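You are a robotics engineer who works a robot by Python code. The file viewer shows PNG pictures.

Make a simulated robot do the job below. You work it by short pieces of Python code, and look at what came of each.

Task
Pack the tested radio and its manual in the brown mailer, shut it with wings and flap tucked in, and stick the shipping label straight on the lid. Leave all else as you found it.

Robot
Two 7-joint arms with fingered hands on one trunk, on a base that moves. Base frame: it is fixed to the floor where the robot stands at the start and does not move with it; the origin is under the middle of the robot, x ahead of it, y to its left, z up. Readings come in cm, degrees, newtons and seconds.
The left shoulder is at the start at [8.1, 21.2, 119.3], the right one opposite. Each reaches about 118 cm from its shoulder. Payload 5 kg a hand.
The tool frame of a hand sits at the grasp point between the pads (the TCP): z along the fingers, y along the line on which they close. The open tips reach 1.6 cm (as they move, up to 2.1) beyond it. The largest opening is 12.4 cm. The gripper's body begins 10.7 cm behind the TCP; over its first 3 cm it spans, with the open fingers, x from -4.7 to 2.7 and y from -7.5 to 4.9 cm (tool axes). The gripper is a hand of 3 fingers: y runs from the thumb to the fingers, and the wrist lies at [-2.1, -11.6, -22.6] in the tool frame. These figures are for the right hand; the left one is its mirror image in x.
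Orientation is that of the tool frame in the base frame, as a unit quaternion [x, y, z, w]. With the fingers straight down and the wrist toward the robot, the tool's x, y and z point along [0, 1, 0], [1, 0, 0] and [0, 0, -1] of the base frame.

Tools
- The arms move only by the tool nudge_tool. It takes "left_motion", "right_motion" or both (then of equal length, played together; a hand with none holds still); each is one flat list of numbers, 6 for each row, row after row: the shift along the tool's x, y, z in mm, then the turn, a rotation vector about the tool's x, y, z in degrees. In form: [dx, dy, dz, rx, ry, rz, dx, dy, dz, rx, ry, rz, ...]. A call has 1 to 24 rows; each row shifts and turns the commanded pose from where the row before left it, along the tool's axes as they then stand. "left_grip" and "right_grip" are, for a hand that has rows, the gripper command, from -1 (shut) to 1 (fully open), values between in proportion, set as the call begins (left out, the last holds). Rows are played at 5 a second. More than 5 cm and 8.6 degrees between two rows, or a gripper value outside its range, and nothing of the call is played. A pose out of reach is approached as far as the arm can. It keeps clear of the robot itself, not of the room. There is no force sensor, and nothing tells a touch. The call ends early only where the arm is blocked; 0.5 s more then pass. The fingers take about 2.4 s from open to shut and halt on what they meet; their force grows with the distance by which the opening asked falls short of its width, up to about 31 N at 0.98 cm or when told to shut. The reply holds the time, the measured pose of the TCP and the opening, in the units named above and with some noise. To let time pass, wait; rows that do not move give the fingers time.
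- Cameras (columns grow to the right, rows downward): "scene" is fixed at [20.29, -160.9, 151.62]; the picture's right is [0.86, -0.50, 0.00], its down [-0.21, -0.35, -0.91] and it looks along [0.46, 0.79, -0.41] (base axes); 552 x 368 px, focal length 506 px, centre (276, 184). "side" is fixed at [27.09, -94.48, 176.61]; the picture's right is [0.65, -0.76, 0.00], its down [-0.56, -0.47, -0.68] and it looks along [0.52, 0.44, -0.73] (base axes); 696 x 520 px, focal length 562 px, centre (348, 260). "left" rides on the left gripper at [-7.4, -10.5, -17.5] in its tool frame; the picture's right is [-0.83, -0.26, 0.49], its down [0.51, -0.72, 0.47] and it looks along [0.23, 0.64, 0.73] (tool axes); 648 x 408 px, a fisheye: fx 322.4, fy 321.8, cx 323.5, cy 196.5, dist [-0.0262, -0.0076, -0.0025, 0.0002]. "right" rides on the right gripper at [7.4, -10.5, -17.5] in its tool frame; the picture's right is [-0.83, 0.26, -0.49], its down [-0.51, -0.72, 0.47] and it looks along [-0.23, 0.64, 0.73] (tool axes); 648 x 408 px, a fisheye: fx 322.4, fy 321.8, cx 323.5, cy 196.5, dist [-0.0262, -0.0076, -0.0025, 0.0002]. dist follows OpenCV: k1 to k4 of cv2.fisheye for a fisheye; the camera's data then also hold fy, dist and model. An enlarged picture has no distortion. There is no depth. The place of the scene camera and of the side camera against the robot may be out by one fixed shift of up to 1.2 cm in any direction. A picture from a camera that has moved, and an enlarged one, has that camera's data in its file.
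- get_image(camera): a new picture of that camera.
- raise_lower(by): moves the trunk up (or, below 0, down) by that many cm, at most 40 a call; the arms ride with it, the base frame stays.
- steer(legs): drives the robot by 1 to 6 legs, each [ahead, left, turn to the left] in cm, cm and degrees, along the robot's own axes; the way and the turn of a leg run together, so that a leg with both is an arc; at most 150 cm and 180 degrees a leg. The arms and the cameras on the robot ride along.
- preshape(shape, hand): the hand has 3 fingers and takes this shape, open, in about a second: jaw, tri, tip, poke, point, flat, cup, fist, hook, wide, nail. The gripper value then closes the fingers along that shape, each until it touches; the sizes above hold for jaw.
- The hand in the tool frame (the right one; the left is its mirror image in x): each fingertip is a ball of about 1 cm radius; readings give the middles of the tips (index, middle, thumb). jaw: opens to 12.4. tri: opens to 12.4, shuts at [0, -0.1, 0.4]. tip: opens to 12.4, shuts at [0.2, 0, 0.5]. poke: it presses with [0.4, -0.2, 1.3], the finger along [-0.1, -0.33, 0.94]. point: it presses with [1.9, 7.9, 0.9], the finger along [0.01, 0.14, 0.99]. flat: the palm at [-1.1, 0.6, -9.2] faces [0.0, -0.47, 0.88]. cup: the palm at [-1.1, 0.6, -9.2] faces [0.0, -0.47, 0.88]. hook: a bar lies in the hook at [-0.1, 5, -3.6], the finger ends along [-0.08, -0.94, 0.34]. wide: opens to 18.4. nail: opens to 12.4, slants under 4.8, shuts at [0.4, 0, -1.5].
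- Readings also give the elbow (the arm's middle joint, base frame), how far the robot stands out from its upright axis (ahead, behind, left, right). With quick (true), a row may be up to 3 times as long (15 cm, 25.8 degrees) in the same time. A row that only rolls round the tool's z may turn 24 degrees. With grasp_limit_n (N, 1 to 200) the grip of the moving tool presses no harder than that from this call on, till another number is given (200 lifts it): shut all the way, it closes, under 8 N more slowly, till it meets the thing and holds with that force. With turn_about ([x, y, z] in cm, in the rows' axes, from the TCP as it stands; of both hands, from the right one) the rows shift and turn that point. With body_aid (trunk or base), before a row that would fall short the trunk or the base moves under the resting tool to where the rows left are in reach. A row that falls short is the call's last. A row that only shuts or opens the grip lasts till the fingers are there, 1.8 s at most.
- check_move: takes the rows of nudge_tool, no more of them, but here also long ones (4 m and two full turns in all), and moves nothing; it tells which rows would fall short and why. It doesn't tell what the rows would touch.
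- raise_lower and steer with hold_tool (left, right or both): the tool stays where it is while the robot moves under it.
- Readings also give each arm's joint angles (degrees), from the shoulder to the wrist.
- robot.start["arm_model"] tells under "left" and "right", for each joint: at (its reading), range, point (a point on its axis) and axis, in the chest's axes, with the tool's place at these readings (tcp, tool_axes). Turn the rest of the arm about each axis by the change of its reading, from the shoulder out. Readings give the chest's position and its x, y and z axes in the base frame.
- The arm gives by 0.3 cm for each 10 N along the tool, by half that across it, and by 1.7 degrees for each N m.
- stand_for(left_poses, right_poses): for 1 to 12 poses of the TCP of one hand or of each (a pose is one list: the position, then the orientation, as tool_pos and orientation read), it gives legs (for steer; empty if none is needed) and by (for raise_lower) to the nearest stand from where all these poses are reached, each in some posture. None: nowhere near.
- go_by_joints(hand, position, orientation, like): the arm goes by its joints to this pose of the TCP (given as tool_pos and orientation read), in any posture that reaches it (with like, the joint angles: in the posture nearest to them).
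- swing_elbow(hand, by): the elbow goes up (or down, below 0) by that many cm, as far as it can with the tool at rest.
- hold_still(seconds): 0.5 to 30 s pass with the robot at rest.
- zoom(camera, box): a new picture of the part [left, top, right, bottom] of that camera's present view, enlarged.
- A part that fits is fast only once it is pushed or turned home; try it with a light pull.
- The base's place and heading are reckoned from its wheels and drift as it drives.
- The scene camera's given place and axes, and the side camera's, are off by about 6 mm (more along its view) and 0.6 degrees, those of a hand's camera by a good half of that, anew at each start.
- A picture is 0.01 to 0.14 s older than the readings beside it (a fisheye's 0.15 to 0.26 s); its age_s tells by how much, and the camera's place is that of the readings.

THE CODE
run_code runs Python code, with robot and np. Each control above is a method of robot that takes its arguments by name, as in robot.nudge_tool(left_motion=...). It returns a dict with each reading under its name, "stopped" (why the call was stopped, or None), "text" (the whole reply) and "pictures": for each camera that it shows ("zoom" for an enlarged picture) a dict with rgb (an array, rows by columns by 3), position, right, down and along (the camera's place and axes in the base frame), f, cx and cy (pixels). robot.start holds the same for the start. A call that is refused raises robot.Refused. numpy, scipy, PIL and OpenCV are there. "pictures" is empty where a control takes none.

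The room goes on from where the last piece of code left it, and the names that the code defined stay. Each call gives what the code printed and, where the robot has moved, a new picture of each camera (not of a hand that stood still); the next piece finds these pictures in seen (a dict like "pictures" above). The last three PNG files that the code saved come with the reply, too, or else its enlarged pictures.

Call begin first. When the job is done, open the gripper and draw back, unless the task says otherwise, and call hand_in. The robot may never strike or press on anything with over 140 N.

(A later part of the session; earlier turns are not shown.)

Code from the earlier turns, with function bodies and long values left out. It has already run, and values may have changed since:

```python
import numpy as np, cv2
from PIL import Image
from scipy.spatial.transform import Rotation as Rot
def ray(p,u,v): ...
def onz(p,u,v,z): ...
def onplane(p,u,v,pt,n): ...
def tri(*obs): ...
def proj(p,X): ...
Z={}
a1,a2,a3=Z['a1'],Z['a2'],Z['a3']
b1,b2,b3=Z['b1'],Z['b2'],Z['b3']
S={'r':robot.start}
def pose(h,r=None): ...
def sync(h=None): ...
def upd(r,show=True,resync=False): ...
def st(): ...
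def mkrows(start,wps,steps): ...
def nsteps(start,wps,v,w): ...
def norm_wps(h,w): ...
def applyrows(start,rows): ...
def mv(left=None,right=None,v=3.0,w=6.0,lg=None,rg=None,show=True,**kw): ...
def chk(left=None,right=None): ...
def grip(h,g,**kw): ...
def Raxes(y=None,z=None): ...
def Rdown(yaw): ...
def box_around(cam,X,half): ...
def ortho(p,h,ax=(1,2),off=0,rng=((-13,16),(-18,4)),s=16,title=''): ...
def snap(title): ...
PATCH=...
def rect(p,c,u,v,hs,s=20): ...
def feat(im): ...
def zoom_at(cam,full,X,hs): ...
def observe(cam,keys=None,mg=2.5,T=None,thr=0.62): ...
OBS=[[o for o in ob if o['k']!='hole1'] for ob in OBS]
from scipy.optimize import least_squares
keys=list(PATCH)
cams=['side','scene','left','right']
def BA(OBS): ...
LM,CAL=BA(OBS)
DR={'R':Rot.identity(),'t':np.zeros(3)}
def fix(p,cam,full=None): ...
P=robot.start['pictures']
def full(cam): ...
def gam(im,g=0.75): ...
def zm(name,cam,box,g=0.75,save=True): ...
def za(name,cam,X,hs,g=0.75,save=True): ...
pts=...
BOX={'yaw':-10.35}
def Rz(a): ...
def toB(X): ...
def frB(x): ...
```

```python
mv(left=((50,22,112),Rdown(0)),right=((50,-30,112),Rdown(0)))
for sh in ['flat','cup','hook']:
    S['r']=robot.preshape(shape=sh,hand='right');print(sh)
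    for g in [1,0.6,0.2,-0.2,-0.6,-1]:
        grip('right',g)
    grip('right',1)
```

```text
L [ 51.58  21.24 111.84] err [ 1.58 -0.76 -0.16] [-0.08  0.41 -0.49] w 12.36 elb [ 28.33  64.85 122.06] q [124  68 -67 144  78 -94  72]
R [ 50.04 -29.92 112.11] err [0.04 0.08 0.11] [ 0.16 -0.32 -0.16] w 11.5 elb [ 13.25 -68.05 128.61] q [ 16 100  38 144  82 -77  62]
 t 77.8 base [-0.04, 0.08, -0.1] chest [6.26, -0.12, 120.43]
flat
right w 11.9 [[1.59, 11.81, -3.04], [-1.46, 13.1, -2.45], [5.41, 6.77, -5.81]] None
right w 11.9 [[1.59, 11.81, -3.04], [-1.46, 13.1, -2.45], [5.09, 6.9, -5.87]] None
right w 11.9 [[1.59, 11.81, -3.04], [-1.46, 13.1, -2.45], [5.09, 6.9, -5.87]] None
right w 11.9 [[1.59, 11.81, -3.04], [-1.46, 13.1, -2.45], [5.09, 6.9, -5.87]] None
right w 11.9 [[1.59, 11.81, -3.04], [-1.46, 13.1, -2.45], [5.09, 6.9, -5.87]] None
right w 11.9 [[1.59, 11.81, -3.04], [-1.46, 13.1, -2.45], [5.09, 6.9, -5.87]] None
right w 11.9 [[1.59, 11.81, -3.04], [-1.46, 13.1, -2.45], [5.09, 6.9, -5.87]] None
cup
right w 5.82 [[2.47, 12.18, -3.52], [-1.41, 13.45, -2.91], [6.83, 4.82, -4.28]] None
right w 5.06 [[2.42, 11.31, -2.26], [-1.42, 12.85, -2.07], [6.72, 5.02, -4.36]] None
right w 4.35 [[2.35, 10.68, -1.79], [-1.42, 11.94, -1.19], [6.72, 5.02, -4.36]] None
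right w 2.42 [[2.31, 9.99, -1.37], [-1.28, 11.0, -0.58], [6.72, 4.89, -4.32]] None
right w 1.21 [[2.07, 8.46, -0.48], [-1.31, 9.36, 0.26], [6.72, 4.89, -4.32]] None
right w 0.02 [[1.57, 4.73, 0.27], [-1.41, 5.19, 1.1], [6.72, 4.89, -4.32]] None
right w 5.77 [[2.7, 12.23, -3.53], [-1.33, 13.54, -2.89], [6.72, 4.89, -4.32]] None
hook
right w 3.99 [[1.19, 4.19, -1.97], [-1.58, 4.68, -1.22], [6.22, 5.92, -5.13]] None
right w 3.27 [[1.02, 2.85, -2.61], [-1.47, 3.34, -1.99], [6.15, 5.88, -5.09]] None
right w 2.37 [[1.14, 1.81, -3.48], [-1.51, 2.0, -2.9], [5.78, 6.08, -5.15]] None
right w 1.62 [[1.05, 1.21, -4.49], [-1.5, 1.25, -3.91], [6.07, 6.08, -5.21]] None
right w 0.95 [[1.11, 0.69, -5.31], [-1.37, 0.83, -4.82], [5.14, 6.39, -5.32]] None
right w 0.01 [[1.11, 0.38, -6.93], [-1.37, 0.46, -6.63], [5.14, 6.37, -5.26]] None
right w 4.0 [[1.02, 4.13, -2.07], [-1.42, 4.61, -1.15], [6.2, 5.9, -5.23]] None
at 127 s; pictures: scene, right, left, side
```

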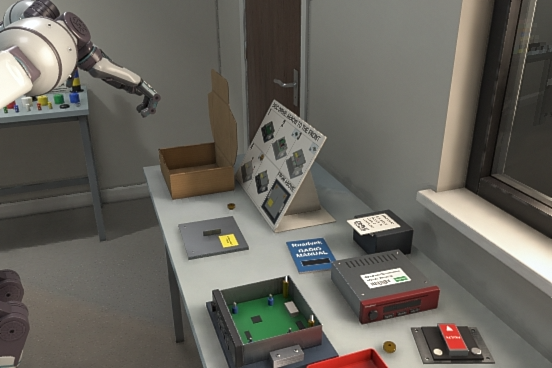

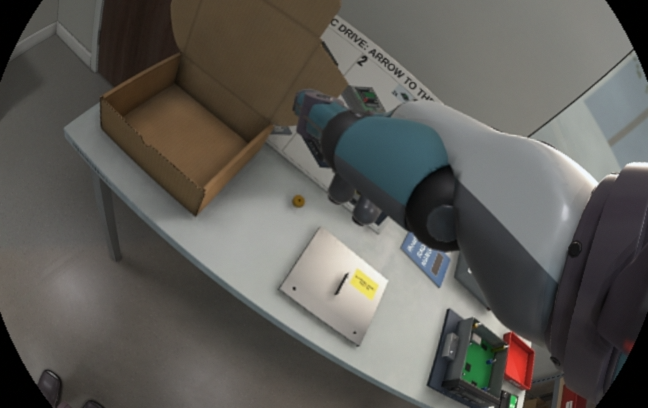

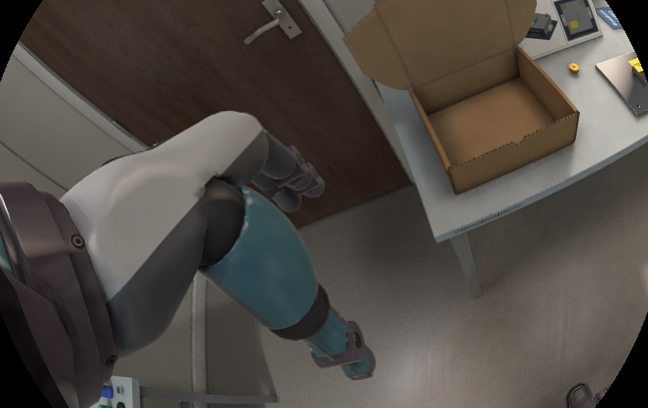

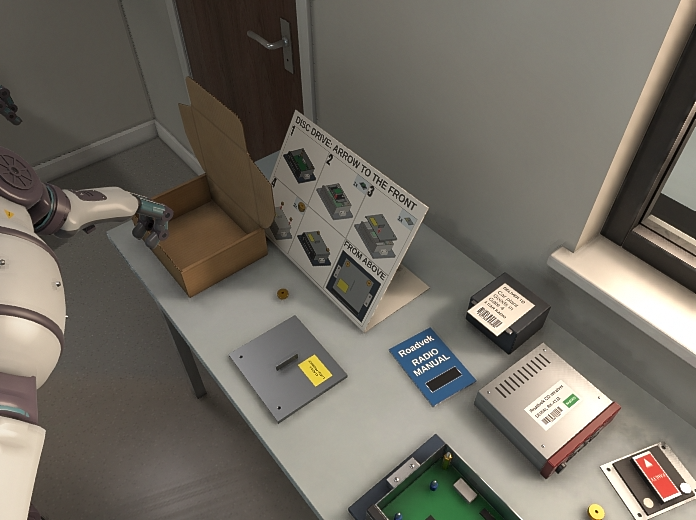

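```python
AM=robot.start['arm_model']
def fk(h,q,pts=False):
    m=AM[h];R=np.eye(3);t=np.zeros(3);PP=[];AX=[]
    for i in range(7):
        a=np.array(m['axis'][i]);a=a/np.linalg.norm(a);p=np.array(m['point'][i])
        PP.append(R@p+t);AX.append(R@a)
        Ri=Rot.from_rotvec(a*np.radians(q[i]-m['at'][i])).as_matrix()
        t=R@(p-Ri@p)+t;R=R@Ri
    out=(R@np.array(m['tcp'])+t,R@np.array(m['tool_axes']).T)
    return out+(np.array(PP),np.array(AX)) if pts else out
def chest(r=None):
    r=r or S['r'];return np.array(r['chest position']),np.array(r['chest axes']).T
def ik(h,p,R,q0,ch=None,wmid=0.02):
    c,A=ch or chest();pc=A.T@(np.array(p)-c);Rc=A.T@R.as_matrix();rg=np.array(AM[h]['range']);mid=rg.mean(1);half=(rg[:,1]-rg[:,0])/2
    def res(q):
        a,b=fk(h,q);return np.r_[a-pc,np.degrees(Rot.from_matrix(b@Rc.T).as_rotvec())*0.5,wmid*10*((q-mid)/half)**3]
    s=least_squares(res,np.clip(q0,rg[:,0]+1,rg[:,1]-1),bounds=(rg[:,0],rg[:,1]));q=s.x
    PP=fk(h,q,True)[2]
    return q,np.linalg.norm(s.fun[:6]),np.min(np.minimum(q-rg[:,0],rg[:,1]-q)),A@PP[3]+c
def iks(h,p,R,ch=None,n=12,show=True):
    rg=np.array(AM[h]['range']);rs=np.random.RandomState(0);out=[]
    for i in range(n):
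        q,e,m,el=ik(h,p,R,rs.uniform(rg[:,0],rg[:,1])*0.7+rg.mean(1)*0.3,ch)
        if e<0.3 and not any(np.abs(q-o[0]).max()<12 for o in out): out.append((q,e,m,el))
    out.sort(key=lambda o:-o[2])
    if show:
        for q,e,m,el in out: print('  ',h,np.round(q).astype(int),'margin %.0f'%m,'elbow',el)
    return out
c,A=chest()
for h in('left','right'):
    a,b=fk(h,S['r'][h+'_joint angles']);print(A@a+c,S['r'][h+'_tool_pos'])
FT=np.array([0,0.80,0.60]);NT=np.array([0,-0.60,0.80])
def Rclamp(h,yaw=0,lean=0,pitch=0):
    s=1 if h=='right' else -1
    f=np.array([0,s*np.sin(np.radians(lean)),-np.cos(np.radians(lean))]);n=np.array([0,s*np.cos(np.radians(lean)),np.sin(np.radians(lean))])
    M=np.array([np.cross(f,n),f,n]).T@np.array([np.cross(FT,NT),FT,NT])
    return Rz(yaw)*Rot.from_euler('y',-pitch,degrees=True)*Rot.from_matrix(M)
def mir(h,v): v=np.array(v,float);v[0]*=(1 if h=='right' else -1);return v
TIPC=np.array([0.6,12.85,-3.2])
ch0=(np.array([6.33,0,120.3]),A)
for up in (0,15):
  for X in (60,70,80):
    for z in (83,97):
        R=Rclamp('right');p=np.array([X,-9.7,z])-R.apply(TIPC);print(up,X,z,p)
        iks('right',p,R,(ch0[0]+[0,0,up],A),n=6)
```

```text
[ 51.51  21.2  111.92] [51.58, 21.26, 111.83]
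[ 50.04 -29.99 112.03] [50.12, -29.76, 111.96]
0 60 83 [59.4   0.57 91.36]
   right [112  45 -87 123 -93  75 -14] margin 21 elbow [ 43.83 -52.74 114.27]
   right [-40 140  60 123  98 -52 165] margin 7 elbow [ 44.88 -49.82 130.44]
   right [107  45 -81 123  85 -79 166] margin 6 elbow [ 43.49 -52.54 111.41]
0 60 97 [ 59.4    0.57 105.36]
   right [125  45 -83 122 -79  81 -13] margin 22 elbow [ 44.28 -52.48 122.36]
   right [-27 139  64 122 115 -60 160] margin 8 elbow [ 40.91 -50.38 138.51]
   right [128  45 -87 122 103 -78 167] margin 5 elbow [ 43.92 -52.61 124.5 ]
0 70 83 [69.4   0.57 91.36]
   right [114  41 -88 107 -89  75 -24] margin 37 elbow [ 46.43 -49.62 114.86]
   right [111  40 -84 107  89 -77 156] margin 16 elbow [ 46.26 -49.52 113.13]
   right [-44 143  63 107 105 -56 153] margin 4 elbow [ 47.2  -47.26 128.68]
0 70 97 [ 69.4    0.57 105.36]
   right [125  40 -85 107 -78  82 -23] margin 33 elbow [ 46.69 -49.39 122.81]
   right [127  40 -87 107 103 -80 156] margin 16 elbow [ 46.57 -49.44 123.68]
   right [-34 142  68 107 116 -65 151] margin 5 elbow [ 44.55 -47.89 135.29]
0 80 83 [79.4   0.57 91.36]
   right [115  34 -88  90 -85  75 -35] margin 40 elbow [ 49.5  -45.02 115.43]
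   right [112  34 -84  90  93 -78 145] margin 27 elbow [ 49.36 -44.94 113.76]
   right [-54 147  75  90 105 -65 143] margin 0 elbow [ 49.93 -44.33 122.74]
0 80 97 [ 79.4    0.57 105.36]
   right [126  34 -87  89 -76  82 -34] margin 33 elbow [ 49.6  -44.8  123.42]
   right [125  34 -86  89 103 -83 146] margin 26 elbow [ 49.65 -44.79 123.05]
   right [-43 147  77  89 113 -73 143] margin 0 elbow [ 48.65 -44.3  130.17]
15 60 83 [59.4   0.57 91.36]
   right [  97   44  -89  117 -107   69  -17] margin 27 elbow [ 42.08 -51.75 119.84]
   right [ 77  40 -64 117  65 -85 157] margin 15 elbow [ 37.03 -49.55 108.66]
15 60 97 [ 59.4    0.57 105.36]
   right [111  45 -88 122 -94  74 -14] margin 22 elbow [ 43.76 -52.72 128.66]
   right [-41 140  60 122  97 -52 166] margin 6 elbow [ 45.13 -49.76 144.78]
   right [105  45 -80 122  84 -79 166] margin 6 elbow [ 43.28 -52.46 125.22]
15 70 83 [69.4   0.57 91.36]
   right [ 101   39  -89  102 -100   68  -28] margin 42 elbow [ 45.26 -48.37 120.94]
   right [ 88  37 -72 102  73 -79 150] margin 22 elbow [ 42.56 -47.3  113.58]
15 70 97 [ 69.4    0.57 105.36]
   right [113  41 -88 107 -90  74 -24] margin 37 elbow [ 46.39 -49.58 129.27]
   right [109  40 -83 107  88 -77 155] margin 17 elbow [ 46.15 -49.47 127.23]
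   right [-45 143  63 107 105 -55 153] margin 4 elbow [ 47.39 -47.17 143.17]
15 80 83 [79.4   0.57 91.36]
   right [103  32 -88  85 -94  68 -39] margin 47 elbow [ 48.63 -43.47 121.71]
   right [ 96  31 -77  85  79 -75 140] margin 32 elbow [ 47.19 -42.93 117.07]
15 80 97 [ 79.4    0.57 105.36]
   right [114  34 -88  90 -86  75 -36] margin 40 elbow [ 49.47 -44.98 129.85]
   right [111  34 -84  90  92 -78 144] margin 28 elbow [ 49.29 -44.88 128.03]
   right [-55 147  75  90 104 -65 143] margin 0 elbow [ 49.99 -44.32 136.96]
at 127 s; pictures: none, as the robot has not moved
```

```python
sync()
RAD={'c':np.array([88.68,-88.94,80.0]),'yaw':-13.35}
def toR(X): return Rz(RAD['yaw']).inv().apply(np.array(X,float)-RAD['c'])
def frR(x): return Rz(RAD['yaw']).apply(np.array(x,float))+RAD['c']
def base(): return np.array(S['r']['robot x, y, heading'],float)
def drive_to(xy,hd,**kw):
    b=base();d=Rz(b[2]).inv().apply([xy[0]-b[0],xy[1]-b[1],0]);dh=hd-b[2]
    legs=[]
    if abs(dh)>0.3:
        legs.append([0,0,float(dh)]);d=Rz(dh).inv().apply(d)
    legs.append([float(d[0]),float(d[1]),0])
    r=robot.steer(legs=legs,**kw);upd(r,resync=True);return r
tgt=frR([-100,-1.15,0]);print(tgt,toB(tgt))
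r=drive_to(tgt,-13.35)
print(r['text'])
```

```text
[ -8.88 -66.97  80.  ] [-62.78 -73.5    0.  ]
L [ 46.8  -58.39 111.89] err [0. 0. 0.] [0. 0. 0.] w 12.36 elb [ 34.63 -10.96 122.23] q [125  68 -67 144  78 -94  72]
R [  33.33 -107.78  111.86] err [0. 0. 0.] [0. 0. 0.] w 4.0 elb [ -11.49 -136.5   128.92] q [ 16 100  38 144  82 -77  62]
 t 134.5 base [-8.41, -67.04, -13.5] chest [-2.23, -68.51, 120.43]
time: 134.5
left_tool_pos: [46.8, -58.39, 111.89]
left_orientation: [0.789, 0.615, -0.003, -0.004]
left_gripper_width: 12.36
left_shape: jaw
left_fingertips: [[-0.94, 7.14, 0.47], [1.55, 7.15, 0.49], [0.0, -7.22, 0.22]]
left_joint angles: [124.6, 68.5, -66.8, 143.7, 77.6, -94.5, 71.9]
left_elbow: [34.63, -10.96, 122.23]
right_tool_pos: [33.33, -107.78, 111.86]
right_orientation: [0.787, 0.617, 0.002, 0.0]
right_gripper_width: 4.0
right_shape: hook
right_fingertips: [[1.02, 4.13, -2.07], [-1.42, 4.61, -1.15], [6.2, 5.9, -5.23]]
right_joint angles: [16.4, 99.6, 37.7, 143.8, 82.1, -77.0, 61.7]
right_elbow: [-11.49, -136.5, 128.92]
trunk travel left (down, up): [-38.8, 17.5]
robot x, y, heading: [-8.41, -67.04, -13.5]
stands out: [61.2, 27.5, 72.4, 76.4]
chest position: [-2.23, -68.51, 120.43]
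chest axes: [[0.8381, -0.2019, -0.5068], [0.234, 0.9722, -0.0004], [0.4928, -0.1182, 0.8621]]
at 134 s; pictures: scene, right, left, side
```

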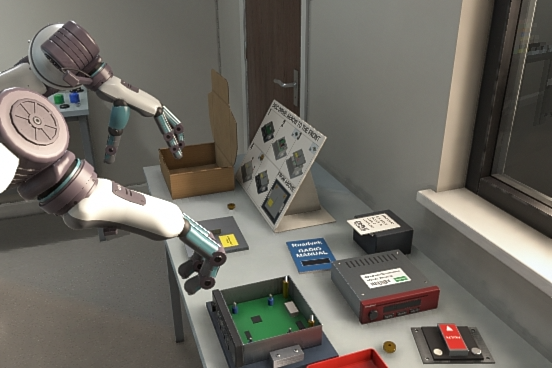

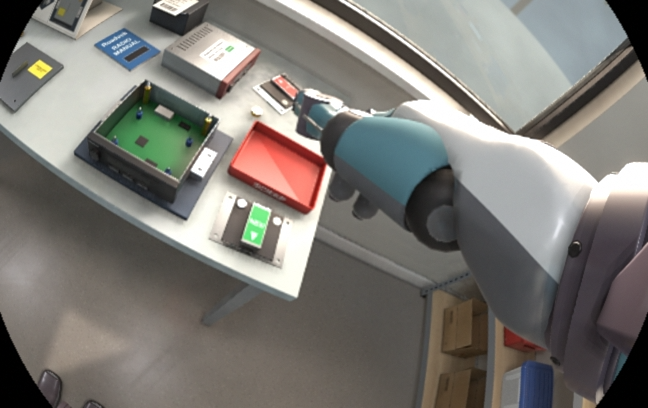

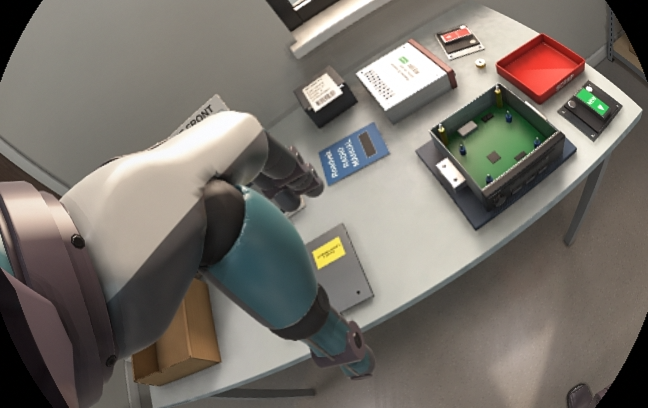

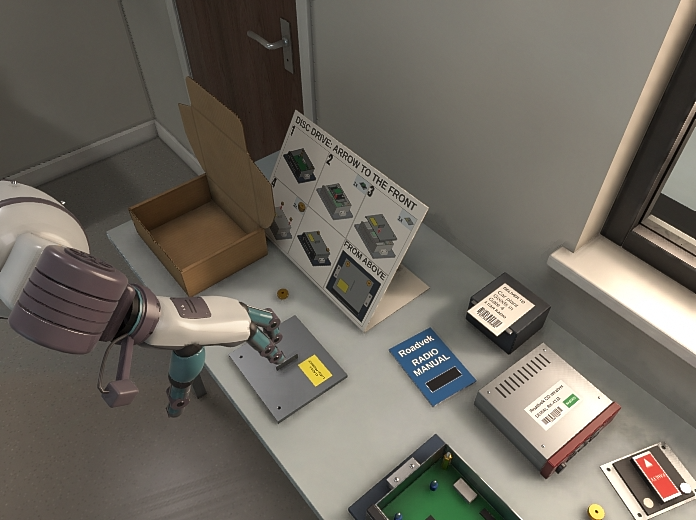

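```python
def W2B(p,R): return DR['R'].inv().apply(np.array(p)-DR['t']),DR['R'].inv()*R
def B2W(p,R): return DR['R'].apply(p)+DR['t'],DR['R']*R
def gbj(h,p,R,like=None):
    a=dict(hand=h,position=[float(x) for x in p],orientation=[float(x) for x in R.as_quat()])
    if like is not None:a['like']=[float(x) for x in like]
    r=robot.go_by_joints(**a);S['r']=r;sync(h);upd(r);return r
def shape(h,s,g=1):
    S['r']=robot.preshape(shape=s,hand=h)
    grip(h,g)
def clamp_pose(h,tipW,yaw,lean=0,pitch=0):
    R=Rclamp(h,yaw,lean,pitch);return W2B(np.array(tipW)-R.apply(mir(h,TIPC)),R)
for h,s in (('right',-1),('left',1)):
    p,R=clamp_pose(h,frR([-36,-1.15+s*24,26]),-13.35)
    q,e,m,el=ik(h,p,R,[125,45,-85,115,-78,82,-20] if h=='right' else [125,45,-85,115,78,-82,20]);print(h,p,q,e,m,el)
    iks(h,p,R,n=6)
```

```text
right [ 49.63 -94.97 114.36] [130.47  57.34 -79.46 114.64 -68.66  90.79 -29.53] 0.0006954881276094424 24.20577958618948 [  12.97 -133.4   125.1 ]
   right [130  57 -79 115 -69  91 -30] margin 24 elbow [  12.97 -133.4   125.1 ]
   right [132  58 -82 115 112 -90 150] margin 22 elbow [  12.69 -133.41  125.9 ]
   right [-15 127  58 115 -55  72 -40] margin 20 elbow [   8.73 -130.58  139.69]
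   right [-15 127  57 115 125 -72 140] margin 20 elbow [   8.69 -130.52  139.85]
left [ 55.97 -68.25 114.36] [132.44  57.88 -81.83 114.83 111.96 -89.83 150.25] 0.001291689975439564 21.7461990304368 [ 40.39 -17.27 125.8 ]
   left [130  58 -79 115 -69  91 -29] margin 24 elbow [ 40.64 -17.4  125.  ]
   left [132  58 -82 115 112 -90 150] margin 22 elbow [ 40.39 -17.27 125.8 ]
   left [-15 126  57 115 -55  72 -39] margin 21 elbow [ 35.55 -17.98 139.66]
   left [-14 126  57 115 125 -72 140] margin 21 elbow [ 35.48 -18.03 139.84]
at 134 s; pictures: none, as the robot has not moved
```

```python
QC=[130,57,-79,115,-69,91,-30]
for h,s in (('right',-1),('left',1)):
    p,R=clamp_pose(h,frR([-36,-1.15+s*24,26]),-13.35)
    try: gbj(h,p,R,QC)
    except robot.Refused as e: print(h,'refused',e)
shape('right','cup');shape('left','cup')
```

```text
L [ 46.62 -58.47 111.94] err [-0.18 -0.08  0.05] [ 0.07 -0.09 -0.  ] w 12.36 elb [ 34.63 -10.96 122.23] q [125  68 -67 144  78 -95  72]
R [ 49.58 -94.94 114.41] err [0. 0. 0.] [0. 0. 0.] w 4.0 elb [  13.61 -133.33  123.52] q [127  57 -75 115 -70  93 -28]
 t 141.6 base [-8.41, -67.06, -13.5] chest [-2.29, -68.55, 120.34]
L [ 55.97 -68.32 114.24] err [0. 0. 0.] [0. 0. 0.] w 12.37 elb [ 40.64 -17.86 123.79] q [132  58 -78 114 -68  92 -29]
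R [ 49.61 -94.93 114.39] err [ 0.03  0.01 -0.02] [0. 0. 0.] w 4.0 elb [  13.56 -133.42  123.76] q [131  57 -77 114 -68  93 -29]
 t 147.4 base [-8.41, -67.06, -13.5] chest [-2.03, -68.68, 119.02]
right w 5.98 [[2.47, 12.27, -3.5], [-1.46, 13.26, -2.56], [6.65, 4.92, -4.3]] None
left w 5.85 [[-2.49, 11.93, -3.02], [1.44, 13.52, -2.92], [-6.7, 4.85, -4.35]] None
at 150 s; pictures: scene, right, left, side
```

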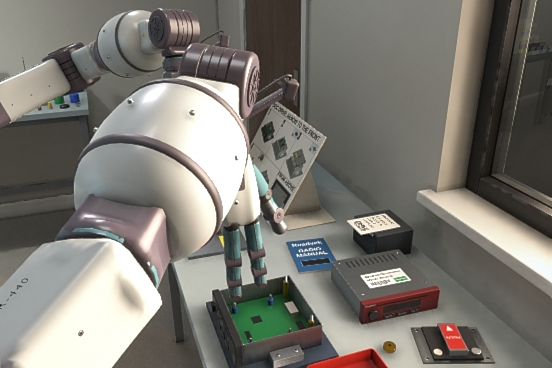

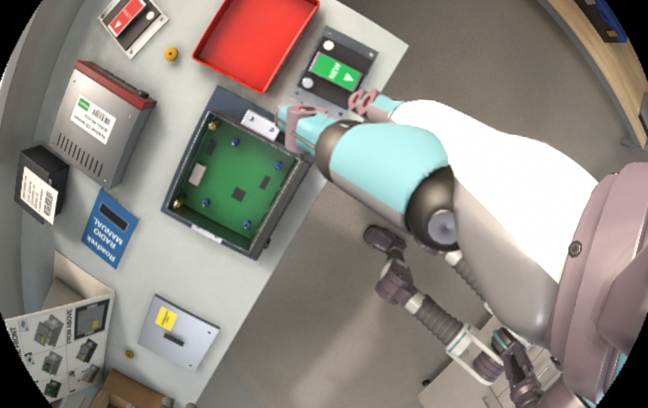

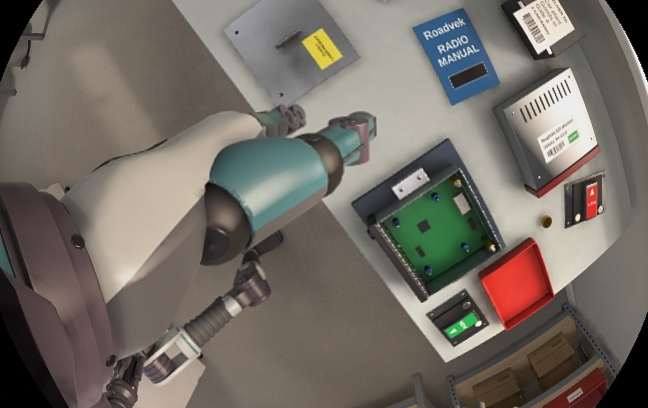

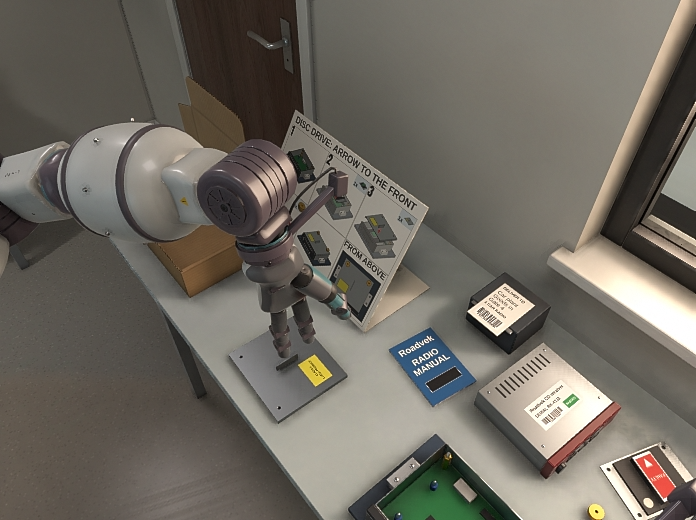

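```python
def clampmv(c,gap,yaw,lean=0,pitch=0,dz=0,**kw):
    d=Rz(yaw).apply([0,gap/2,0])
    return mv(left=clamp_pose('left',np.array(c)+d+[0,0,dz/2],yaw,lean,pitch),right=clamp_pose('right',np.array(c)-d-[0,0,dz/2],yaw,lean,pitch),**kw)
def register(spec,mg=3.0):
    obs=[]
    Ti=(DR['R'].inv(),-DR['R'].inv().apply(DR['t']))
    for cam,ks in spec.items(): obs+=observe(cam,ks,mg=mg,T=Ti,thr=0.75)
    b=np.r_[base()[:2],0];b0=DR['R'].apply(b)+DR['t'];y0=DR['R'].as_euler('zyx',degrees=True)[0]
    def mk(x):
        R=Rz(y0+x[2]);return R,b0+[x[0],x[1],0]-R.apply(b)
    def res(x):
        R,t=mk(x);out=[]
        for o in obs:
            c=CAL[o['cam']];Rc=o['Rc'];oo=R.apply(o['o']+Rc@c[:3])+t;d=R.apply(Rot.from_rotvec(Rc@np.radians(c[3:])).apply(o['d']))
            out+=list(np.cross(LM[o['k']]-oo,d))
        return np.r_[out,x*[0.01,0.01,0.03]]
    s=least_squares(res,np.zeros(3),loss='soft_l1',f_scale=0.15)
    DR['R'],DR['t']=mk(s.x);print('drift change',s.x,'resid',np.linalg.norm(s.fun[:-3].reshape(-1,3),axis=1))
clampmv(frR([-32,-1.15,24]),28,-13.35)
upd(robot.steer(legs=[[22,0,0]]),resync=True)
register({'left':['label','man','man2','rst','yel','hole2'],'right':['label','man','man2','rst','yel','s6']})
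```

```text
L [ 57.44 -78.81 112.36] err [-0.12  0.09  0.  ] [ 0.05 -0.01  0.  ] w 5.85 elb [ 46.34 -25.94 124.97] q [126  46 -79 110 -74  88 -23]
R [ 55.95 -86.23 112.14] err [ 0.12 -0.07 -0.22] [-0.15  0.07  0.15] w 5.98 elb [  22.3  -128.35  124.32] q [126  45 -78 109 -74  89 -24]
 t 151.9 base [-8.4, -67.06, -13.5] chest [-2.38, -68.64, 120.99]
L [ 78.87 -83.6  112.4 ] err [0. 0. 0.] [0. 0. 0.] w 5.85 elb [ 67.75 -31.18 124.92] q [126  45 -79 109 -74  88 -24]
R [ 77.46 -90.99 112.21] err [0. 0. 0.] [0. 0. 0.] w 5.98 elb [  44.12 -133.13  124.56] q [126  44 -78 109 -74  89 -24]
 t 154.2 base [13.28, -72.19, -13.4] chest [19.1, -73.6, 120.96]
left label:0.90(-0.0,-1.4) man:0.94(0.3,-1.5) rst:0.86(0.2,-1.0) yel:0.91(0.8,-1.8) hole2:0.97(1.1,-1.9)
right label:0.91(0.0,-1.3) man:0.94(0.3,-1.4) man2:0.94(0.4,-1.3) rst:0.85(0.3,-1.0) yel:0.87(0.5,-1.8)
drift change [-0.34  0.66 -0.42] resid [0.3  0.21 0.2  0.12 0.23 0.22 0.34 0.33 0.25 0.5 ]
at 154 s; pictures: scene, right, left, side, 244_zoom.png, 245_zoom.png, 246_zoom.png
```

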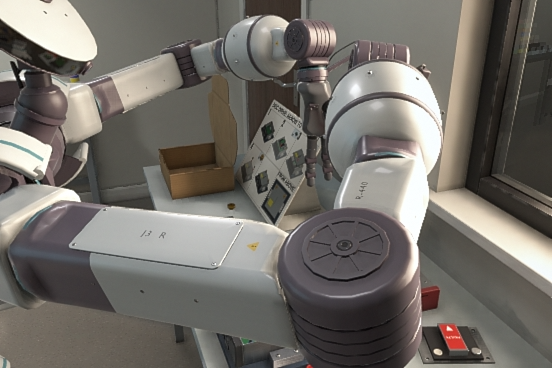

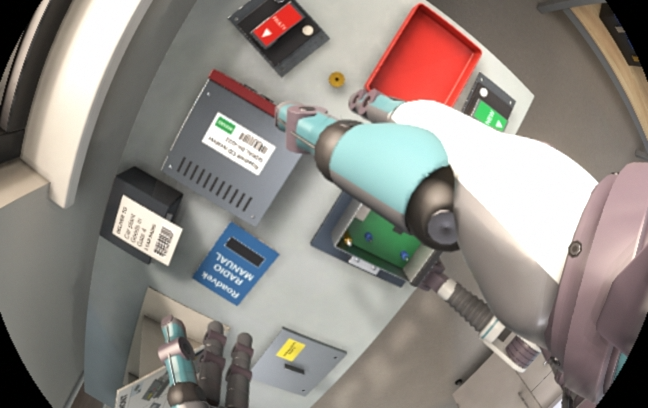

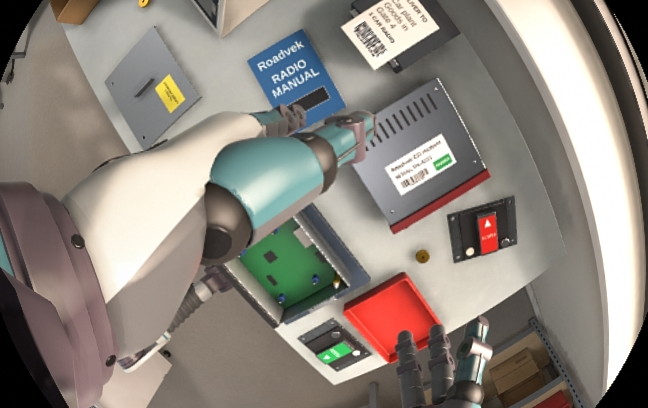

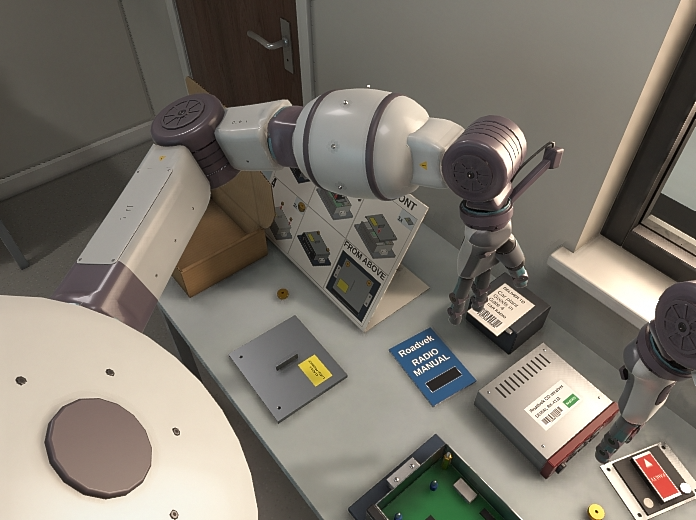

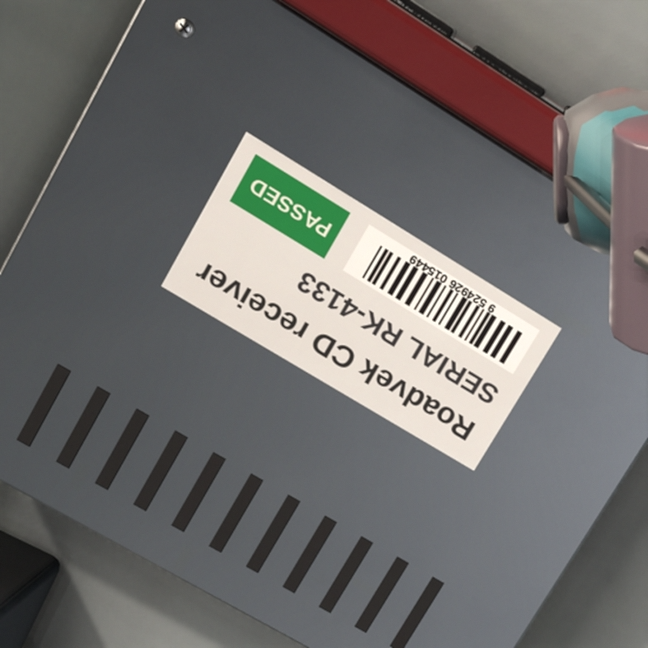

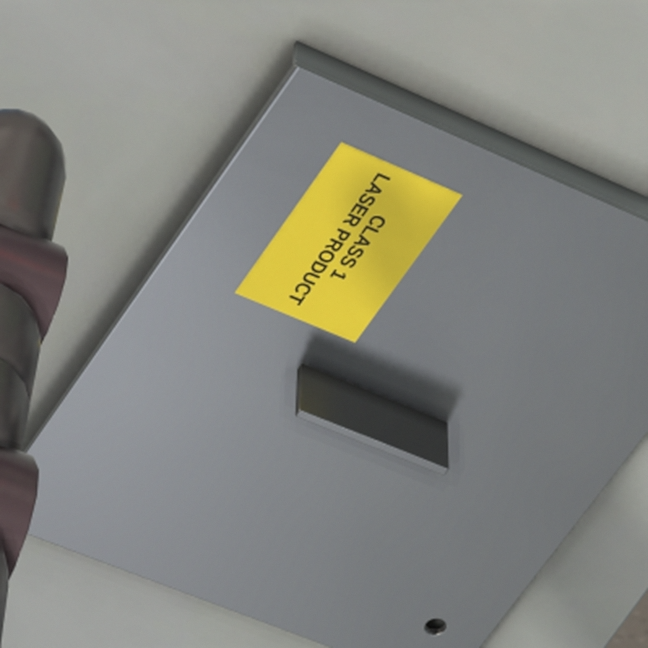

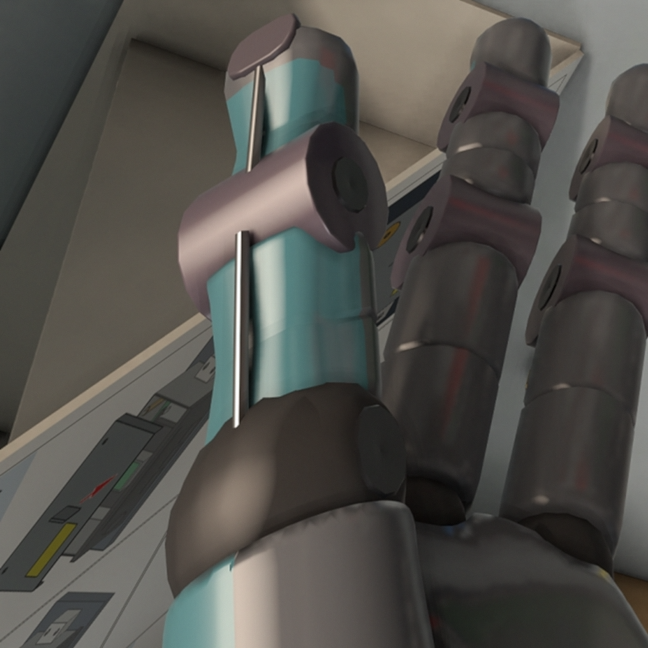

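```python
def solve_reg(obs,usez=False):
    b=np.r_[base()[:2],0];b0=DR['R'].apply(b)+DR['t'];y0=DR['R'].as_euler('zyx',degrees=True)[0]
    def mk(x):
        R=Rz(y0+x[2]);return R,b0+[x[0],x[1],x[3] if usez else 0]-R.apply(b)
    def res(x,rep=False):
        R,t=mk(x);out=[]
        for o in obs:
            c=CAL[o['cam']];Rc=o['Rc'];oo=R.apply(o['o']+Rc@c[:3])+t;d=R.apply(Rot.from_rotvec(Rc@np.radians(c[3:])).apply(o['d']))
            w=LM[o['k']]-oo;out+=list(w-d*(w@d))
            if rep: print('  ',o['cam'],o['k'],np.array(out[-3:]))
        return np.r_[out,x*[0.003,0.003,0.01,0.01]]
    s=least_squares(res,np.zeros(4));print('change',s.x,'rms',np.sqrt(np.mean(s.fun[:-4]**2)*3));res(s.x,True)
    return mk(s.x)
def register(spec,mg=3.0,usez=False):
    obs=[];Ti=(DR['R'].inv(),-DR['R'].inv().apply(DR['t']))
    for cam,ks in spec.items(): obs+=observe(cam,ks,mg=mg,T=Ti,thr=0.75)
    S['obs']=obs;DR['R'],DR['t']=solve_reg(obs,usez)
register({'left':['label','man','man2','rst','yel','hole2'],'right':['label','man','man2','rst','yel','hole2']})
solve_reg(S['obs'],True)
Image.fromarray(np.zeros((4,4,3),'u1')).save('x.png')
```

```text
left label:0.90(-0.4,-1.4) man:0.93(0.0,-1.4) rst:0.86(-0.3,-0.9) yel:0.90(0.6,-1.6) hole2:0.97(0.9,-1.6)
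right label:0.91(-0.3,-1.3) man:0.96(-0.0,-1.3) man2:0.95(0.1,-1.2) rst:0.86(-0.2,-0.9) yel:0.87(0.4,-1.5) hole2:0.99(0.7,-1.5)
change [ 0.01 -0.25  0.14  0.  ] rms 0.3010022432714713
   left label [-0.02  0.34  0.02]
   left man [0.   0.28 0.06]
   left rst [-0.    0.23 -0.07]
   left yel [0.02 0.21 0.1 ]
   left hole2 [0.01 0.32 0.15]
   right label [-0.07 -0.16 -0.12]
   right man [ 0.02 -0.24 -0.16]
   right man2 [-0.01 -0.23 -0.13]
   right rst [-0.05 -0.18 -0.04]
   right yel [ 0.04 -0.3  -0.3 ]
   right hole2 [ 0.05 -0.27 -0.28]
change [-0.02  0.1   0.05 -0.44] rms 0.24522743745972758
   left label [0.12 0.2  0.05]
   left man [-0.    0.21  0.04]
   left rst [ 0.01 -0.03  0.01]
   left yel [-0.09  0.25  0.16]
   left hole2 [-0.15  0.35  0.26]
   right label [ 0.09 -0.11 -0.03]
   right man [ 0.06 -0.15 -0.1 ]
   right man2 [ 0.01 -0.16 -0.09]
   right rst [ 0.02 -0.26 -0.05]
   right yel [-0.01 -0.16 -0.15]
   right hole2 [-0.05 -0.14 -0.11]
at 154 s; pictures: none, as the robot has not moved
```

```python
for ob in OBS:
    for o in ob:o['st']=0
STAND={1:np.r_[base()[:2],0]}
for cam in('left','right'):
    ob=[dict(o,st=1) for o in S['obs'] if o['cam']==cam];OBS.append(ob)
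def BA(OBS,rep=True):
    nv=len(OBS);ns=len(STAND)
    def un(x):
        L={k:PATCH[k][0]+x[3*i:3*i+3] for i,k in enumerate(keys)};o=3*len(keys)
        C={c:x[o+6*i:o+6*i+6] for i,c in enumerate(cams)};o+=24
        D={0:(Rot.identity(),np.zeros(3))}
        for i,(k,b) in enumerate(STAND.items()):
            v=x[o+3*i:o+3*i+3];R=Rz(v[2]);D[k]=(R,b+[v[0],v[1],0]-R.apply(b))
        o+=3*ns
        return L,C,D,x[o:].reshape(nv,6)
    def res(x,rep=False):
        L,C,D,V=un(x);out=[]
        for j,ob in enumerate(OBS):
            o=ob[0];c=C[o['cam']]+V[j];Rc=o['Rc'];R,t=D[o['st']]
            oo=R.apply(np.array([o['o'] for o in ob])+Rc@c[:3])+t;d=(R*Rot.from_rotvec(Rc@np.radians(c[3:]))).apply(np.array([o['d'] for o in ob]))
            w=np.array([L[o['k']] for o in ob])-oo;n=np.linalg.norm(w,axis=1,keepdims=True);r=np.cross(w,d)
            out+=list((r/(0.03+0.0005*n)).ravel())
            if rep: print(ob[0]['cam'],np.linalg.norm(r,axis=1),V[j])
        for c in cams:
            s=(0.8,0.6) if c in('side','scene') else (0.35,0.35)
            out+=list(C[c][:3]/s[0])+list(C[c][3:]/s[1])
        for j,ob in enumerate(OBS):
            s=(0.001,0.001) if ob[0]['cam'] in('side','scene') else (0.05,0.1)
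            out+=list(V[j][:3]/s[0])+list(V[j][3:]/s[1])
        for k in keys: out+=list((L[k]-PATCH[k][0])/5)
        return np.array(out)
    s=least_squares(res,np.zeros(3*len(keys)+24+3*ns+6*nv),loss='soft_l1',f_scale=2,x_scale=0.1);res(s.x,rep)
    print('drift',s.x[3*len(keys)+24:][:3*ns])
    return un(s.x)[:3]
clampmv(frR([0,-1.15,14]),26,-13.35)
for cam in('left','right'):
    OBS.append([dict(o,st=1) for o in observe(cam,['label','man','man2','rst','yel','hole2'],thr=0.8)])
LM2,CAL2,D=BA(OBS)
for k in keys: print(k,LM2[k],LM2[k]-LM[k])
print(CAL2)
Image.fromarray(np.zeros((4,4,3),'u1')).save('x.png')
```

```text
L [ 89.24 -87.56 102.29] err [ 0.38 -0.25 -0.07] [-0.06 -0.1   0.04] w 5.85 elb [ 70.84 -36.42 119.8 ] q [120  38 -82  94 -81  84 -34]
R [ 87.5  -92.58 102.48] err [-0.12  0.05  0.12] [-0.15  0.07 -0.13] w 5.98 elb [  48.26 -130.09  119.31] q [119  38 -82  95 -81  84 -34]
 t 156.4 base [13.29, -72.19, -13.4] chest [19.13, -73.67, 120.52]
left label:0.88(0.3,-1.3) man:0.80(0.7,-1.4) rst:0.90(0.5,-0.8) yel:0.89(1.3,-1.8) hole2:0.94(1.7,-1.8)
right man:0.88(0.6,-1.6) man2:0.93(0.7,-1.5) rst:0.82(0.5,-1.0)
side [0.02 0.03 0.03 0.01 0.02 0.02 0.   0.02 0.02 0.02 0.03 0.  ] [ 0.  0.  0. -0. -0.  0.]
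scene [0.   0.03 0.01 0.01 0.03 0.03 0.   0.02 0.03 0.04 0.03 0.  ] [-0.  0.  0. -0. -0.  0.]
left [0.02 0.05 0.05 0.06 0.04] [-0.02 -0.   -0.01  0.02 -0.06  0.03]
right [0.04 0.01 0.01 0.04 0.01] [-0.    0.02 -0.01 -0.03  0.01 -0.02]
right [0.03 0.03 0.04 0.01 0.02 0.04 0.02 0.03] [-0.01 -0.01 -0.01  0.04 -0.01  0.01]
right [0.13 0.05 0.03 0.02 0.01 0.01] [-0.01  0.01  0.01 -0.04 -0.02 -0.  ]
right [0.01 0.02 0.01 0.02 0.02 0.01 0.04 0.01] [ 0.02  0.01  0.01 -0.03  0.08 -0.04]
right [0.11 0.1  0.11 0.14 0.13] [-0.01 -0.   -0.02 -0.04 -0.05  0.06]
left [0.01 0.11 0.09 0.1  0.11 0.05 0.02 0.04 0.05] [ 0.03 -0.01 -0.    0.01  0.05 -0.09]
left [0.02 0.02 0.04 0.01 0.05 0.06 0.02 0.02 0.01 0.02] [ 0.    0.02  0.01 -0.04  0.04  0.07]
left [0.03 0.01 0.03 0.01 0.05 0.06] [-0.01 -0.01  0.01  0.01 -0.03 -0.02]
left [0.03 0.01 0.03 0.02 0.06] [-0.   -0.02 -0.03  0.08 -0.04 -0.  ]
right [0.02 0.02 0.01 0.01 0.03 0.02] [-0.01 -0.    0.02  0.06 -0.03  0.  ]
left [0.01 0.   0.02 0.04 0.03] [-0.    0.02  0.   -0.07  0.02 -0.02]
right [0.   0.01 0.01] [ 0.01 -0.01  0.    0.04  0.03 -0.  ]
drift [-0.33  0.32 -0.17]
label [ 99.28 -73.81  87.66] [0.09 0.03 0.15]
man [ 84.   -66.74  80.68] [0.04 0.05 0.18]
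man2 [ 82.2  -72.29  80.67] [0.05 0.04 0.16]
rst [ 88.35 -90.93  85.13] [0.09 0.03 0.12]
yel [ 67.67 -52.08  81.08] [0.01 0.05 0.22]
hole2 [ 57.47 -52.45  81.03] [0.01 0.01 0.17]
s1 [ 97.47 -20.98  98.34] [0.   0.06 0.26]
s3 [ 91.83 -47.48  97.17] [0.02 0.04 0.21]
s5 [ 88.24 -32.95  86.55] [0.01 0.07 0.23]
s6 [ 86.04 -46.34  87.04] [0.02 0.05 0.21]
sT [ 96.43 -48.17 105.22] [0.03 0.03 0.21]
sT0 [101.33 -21.83 105.15] [0.01 0.06 0.26]
{'side': array([ 0.51,  0.29,  0.16, -0.17, -0.08,  0.1 ]), 'scene': array([-0.15,  0.55,  0.2 , -0.25, -0.3 ,  0.35]), 'left': array([-0.37, -0.08, -0.58,  0.13, -0.07, -0.32]), 'right': array([ 0.03,  0.25, -0.33, -0.18,  0.1 ,  0.06])}
at 156 s; pictures: scene, right, left, side
```

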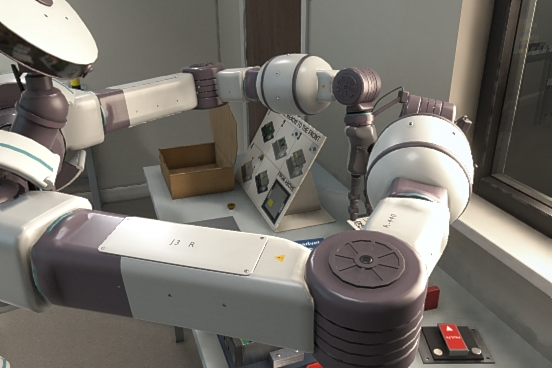

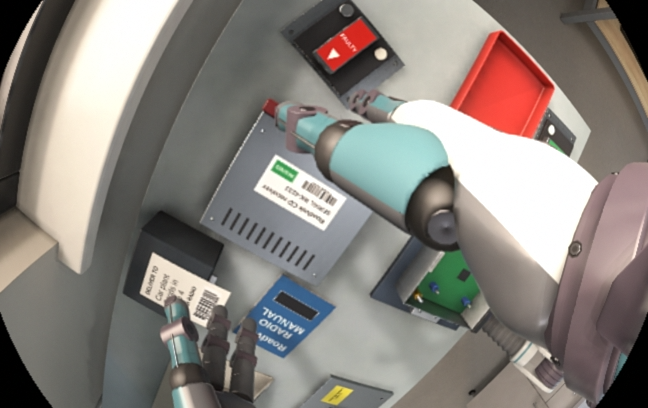

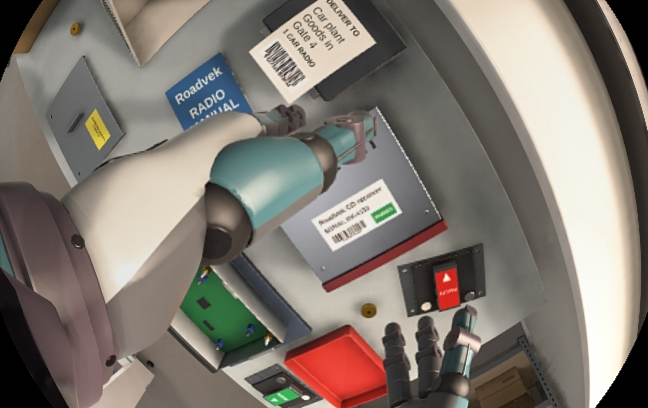

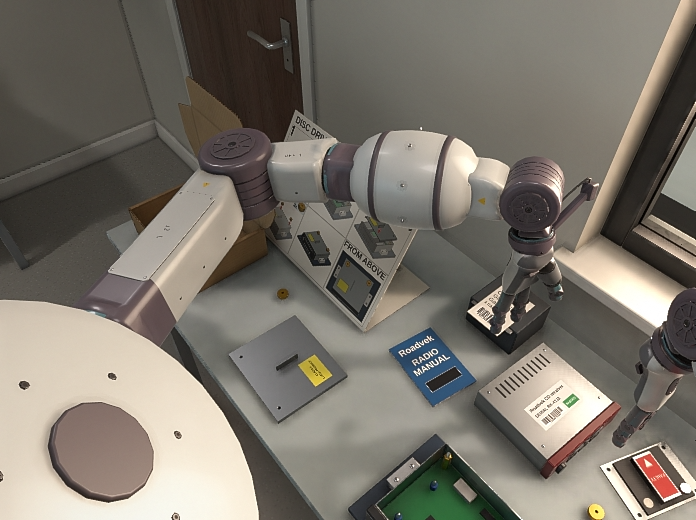

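```python
LM,CAL=LM2,CAL2;DR['R'],DR['t']=D[1]
RAD['c']=np.array([88.77,-88.91,80.15]);BOX['o']=BOX['o']+[0.01,0.06,0.2]
def tipsW(h,r=None):
    r=r or S['r'];p,R=B2W(*pose(h,r));return R.apply(np.array(r[h+'_fingertips']))+p
def hold(t=0.5): S['r']=robot.hold_still(seconds=t);return S['r']
def tipsR():
    for h in('left','right'): print(h,np.array([toR(t) for t in tipsW(h)]).round(2).tolist(),S['r'][h+'_fingertips'])
clampmv(frR([-0.3,-1.15,11]),22,-13.35,lean=2,v=1.5);tipsR()
clampmv(frR([-0.3,-1.15,7.5]),22,-13.35,lean=2,v=1.0);hold();tipsR()
za('g1','left',frR([0,-11,5]),9);za('g2','right',frR([0,9,5]),9);za('g3','side',frR([0,0,5]),15)
```

```text
L [ 88.46 -89.11  99.71] err [ 0.21 -0.19 -0.15] [-0.02 -0.07  0.14] w 5.85 elb [ 70.77 -37.11 117.9 ] q [117  38 -82  95 -82  81 -33]
R [ 87.66 -90.93  99.9 ] err [-0.12 -0.01  0.04] [-0.   -0.13  0.03] w 5.98 elb [  48.72 -129.59  117.52] q [116  38 -82  95 -83  81 -34]
 t 158.2 base [13.29, -72.19, -13.4] chest [19.15, -73.67, 120.52]
left [[1.83, 9.12, 11.54], [-2.1, 9.86, 10.13], [6.1, 6.14, 17.93]] [[-2.49, 11.94, -3.11], [1.44, 13.52, -2.92], [-6.76, 4.99, -4.3]]
right [[1.48, -12.09, 11.69], [-2.45, -11.89, 10.33], [5.64, -8.55, 18.18]] [[2.47, 12.27, -3.5], [-1.46, 13.26, -2.56], [6.65, 4.92, -4.3]]
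L [ 88.36 -89.03  96.39] err [ 0.11 -0.11  0.03] [-0.05  0.13 -0.23] w 5.85 elb [ 70.9  -36.62 116.92] q [116  38 -84  95 -83  78 -34]
R [ 87.92 -90.97  96.41] err [ 0.14 -0.05  0.05] [ 0.   -0.08  0.19] w 5.98 elb [  48.69 -129.8   116.35] q [115  38 -83  95 -84  79 -34]
 t 159.5 base [13.29, -72.19, -13.4] chest [19.27, -73.65, 120.43]
left [[1.71, 9.19, 8.21], [-2.22, 9.94, 6.81], [6.0, 6.18, 14.58]] [[-2.49, 11.94, -3.11], [1.44, 13.52, -2.92], [-6.76, 4.99, -4.3]]
right [[1.67, -12.12, 8.0], [-2.26, -11.92, 6.64], [5.84, -8.59, 14.5]] [[2.47, 12.27, -3.5], [-1.46, 13.26, -2.56], [6.65, 4.92, -4.3]]
at 160 s; pictures: scene, right, left, side, g1.png, g2.png, g3.png
```

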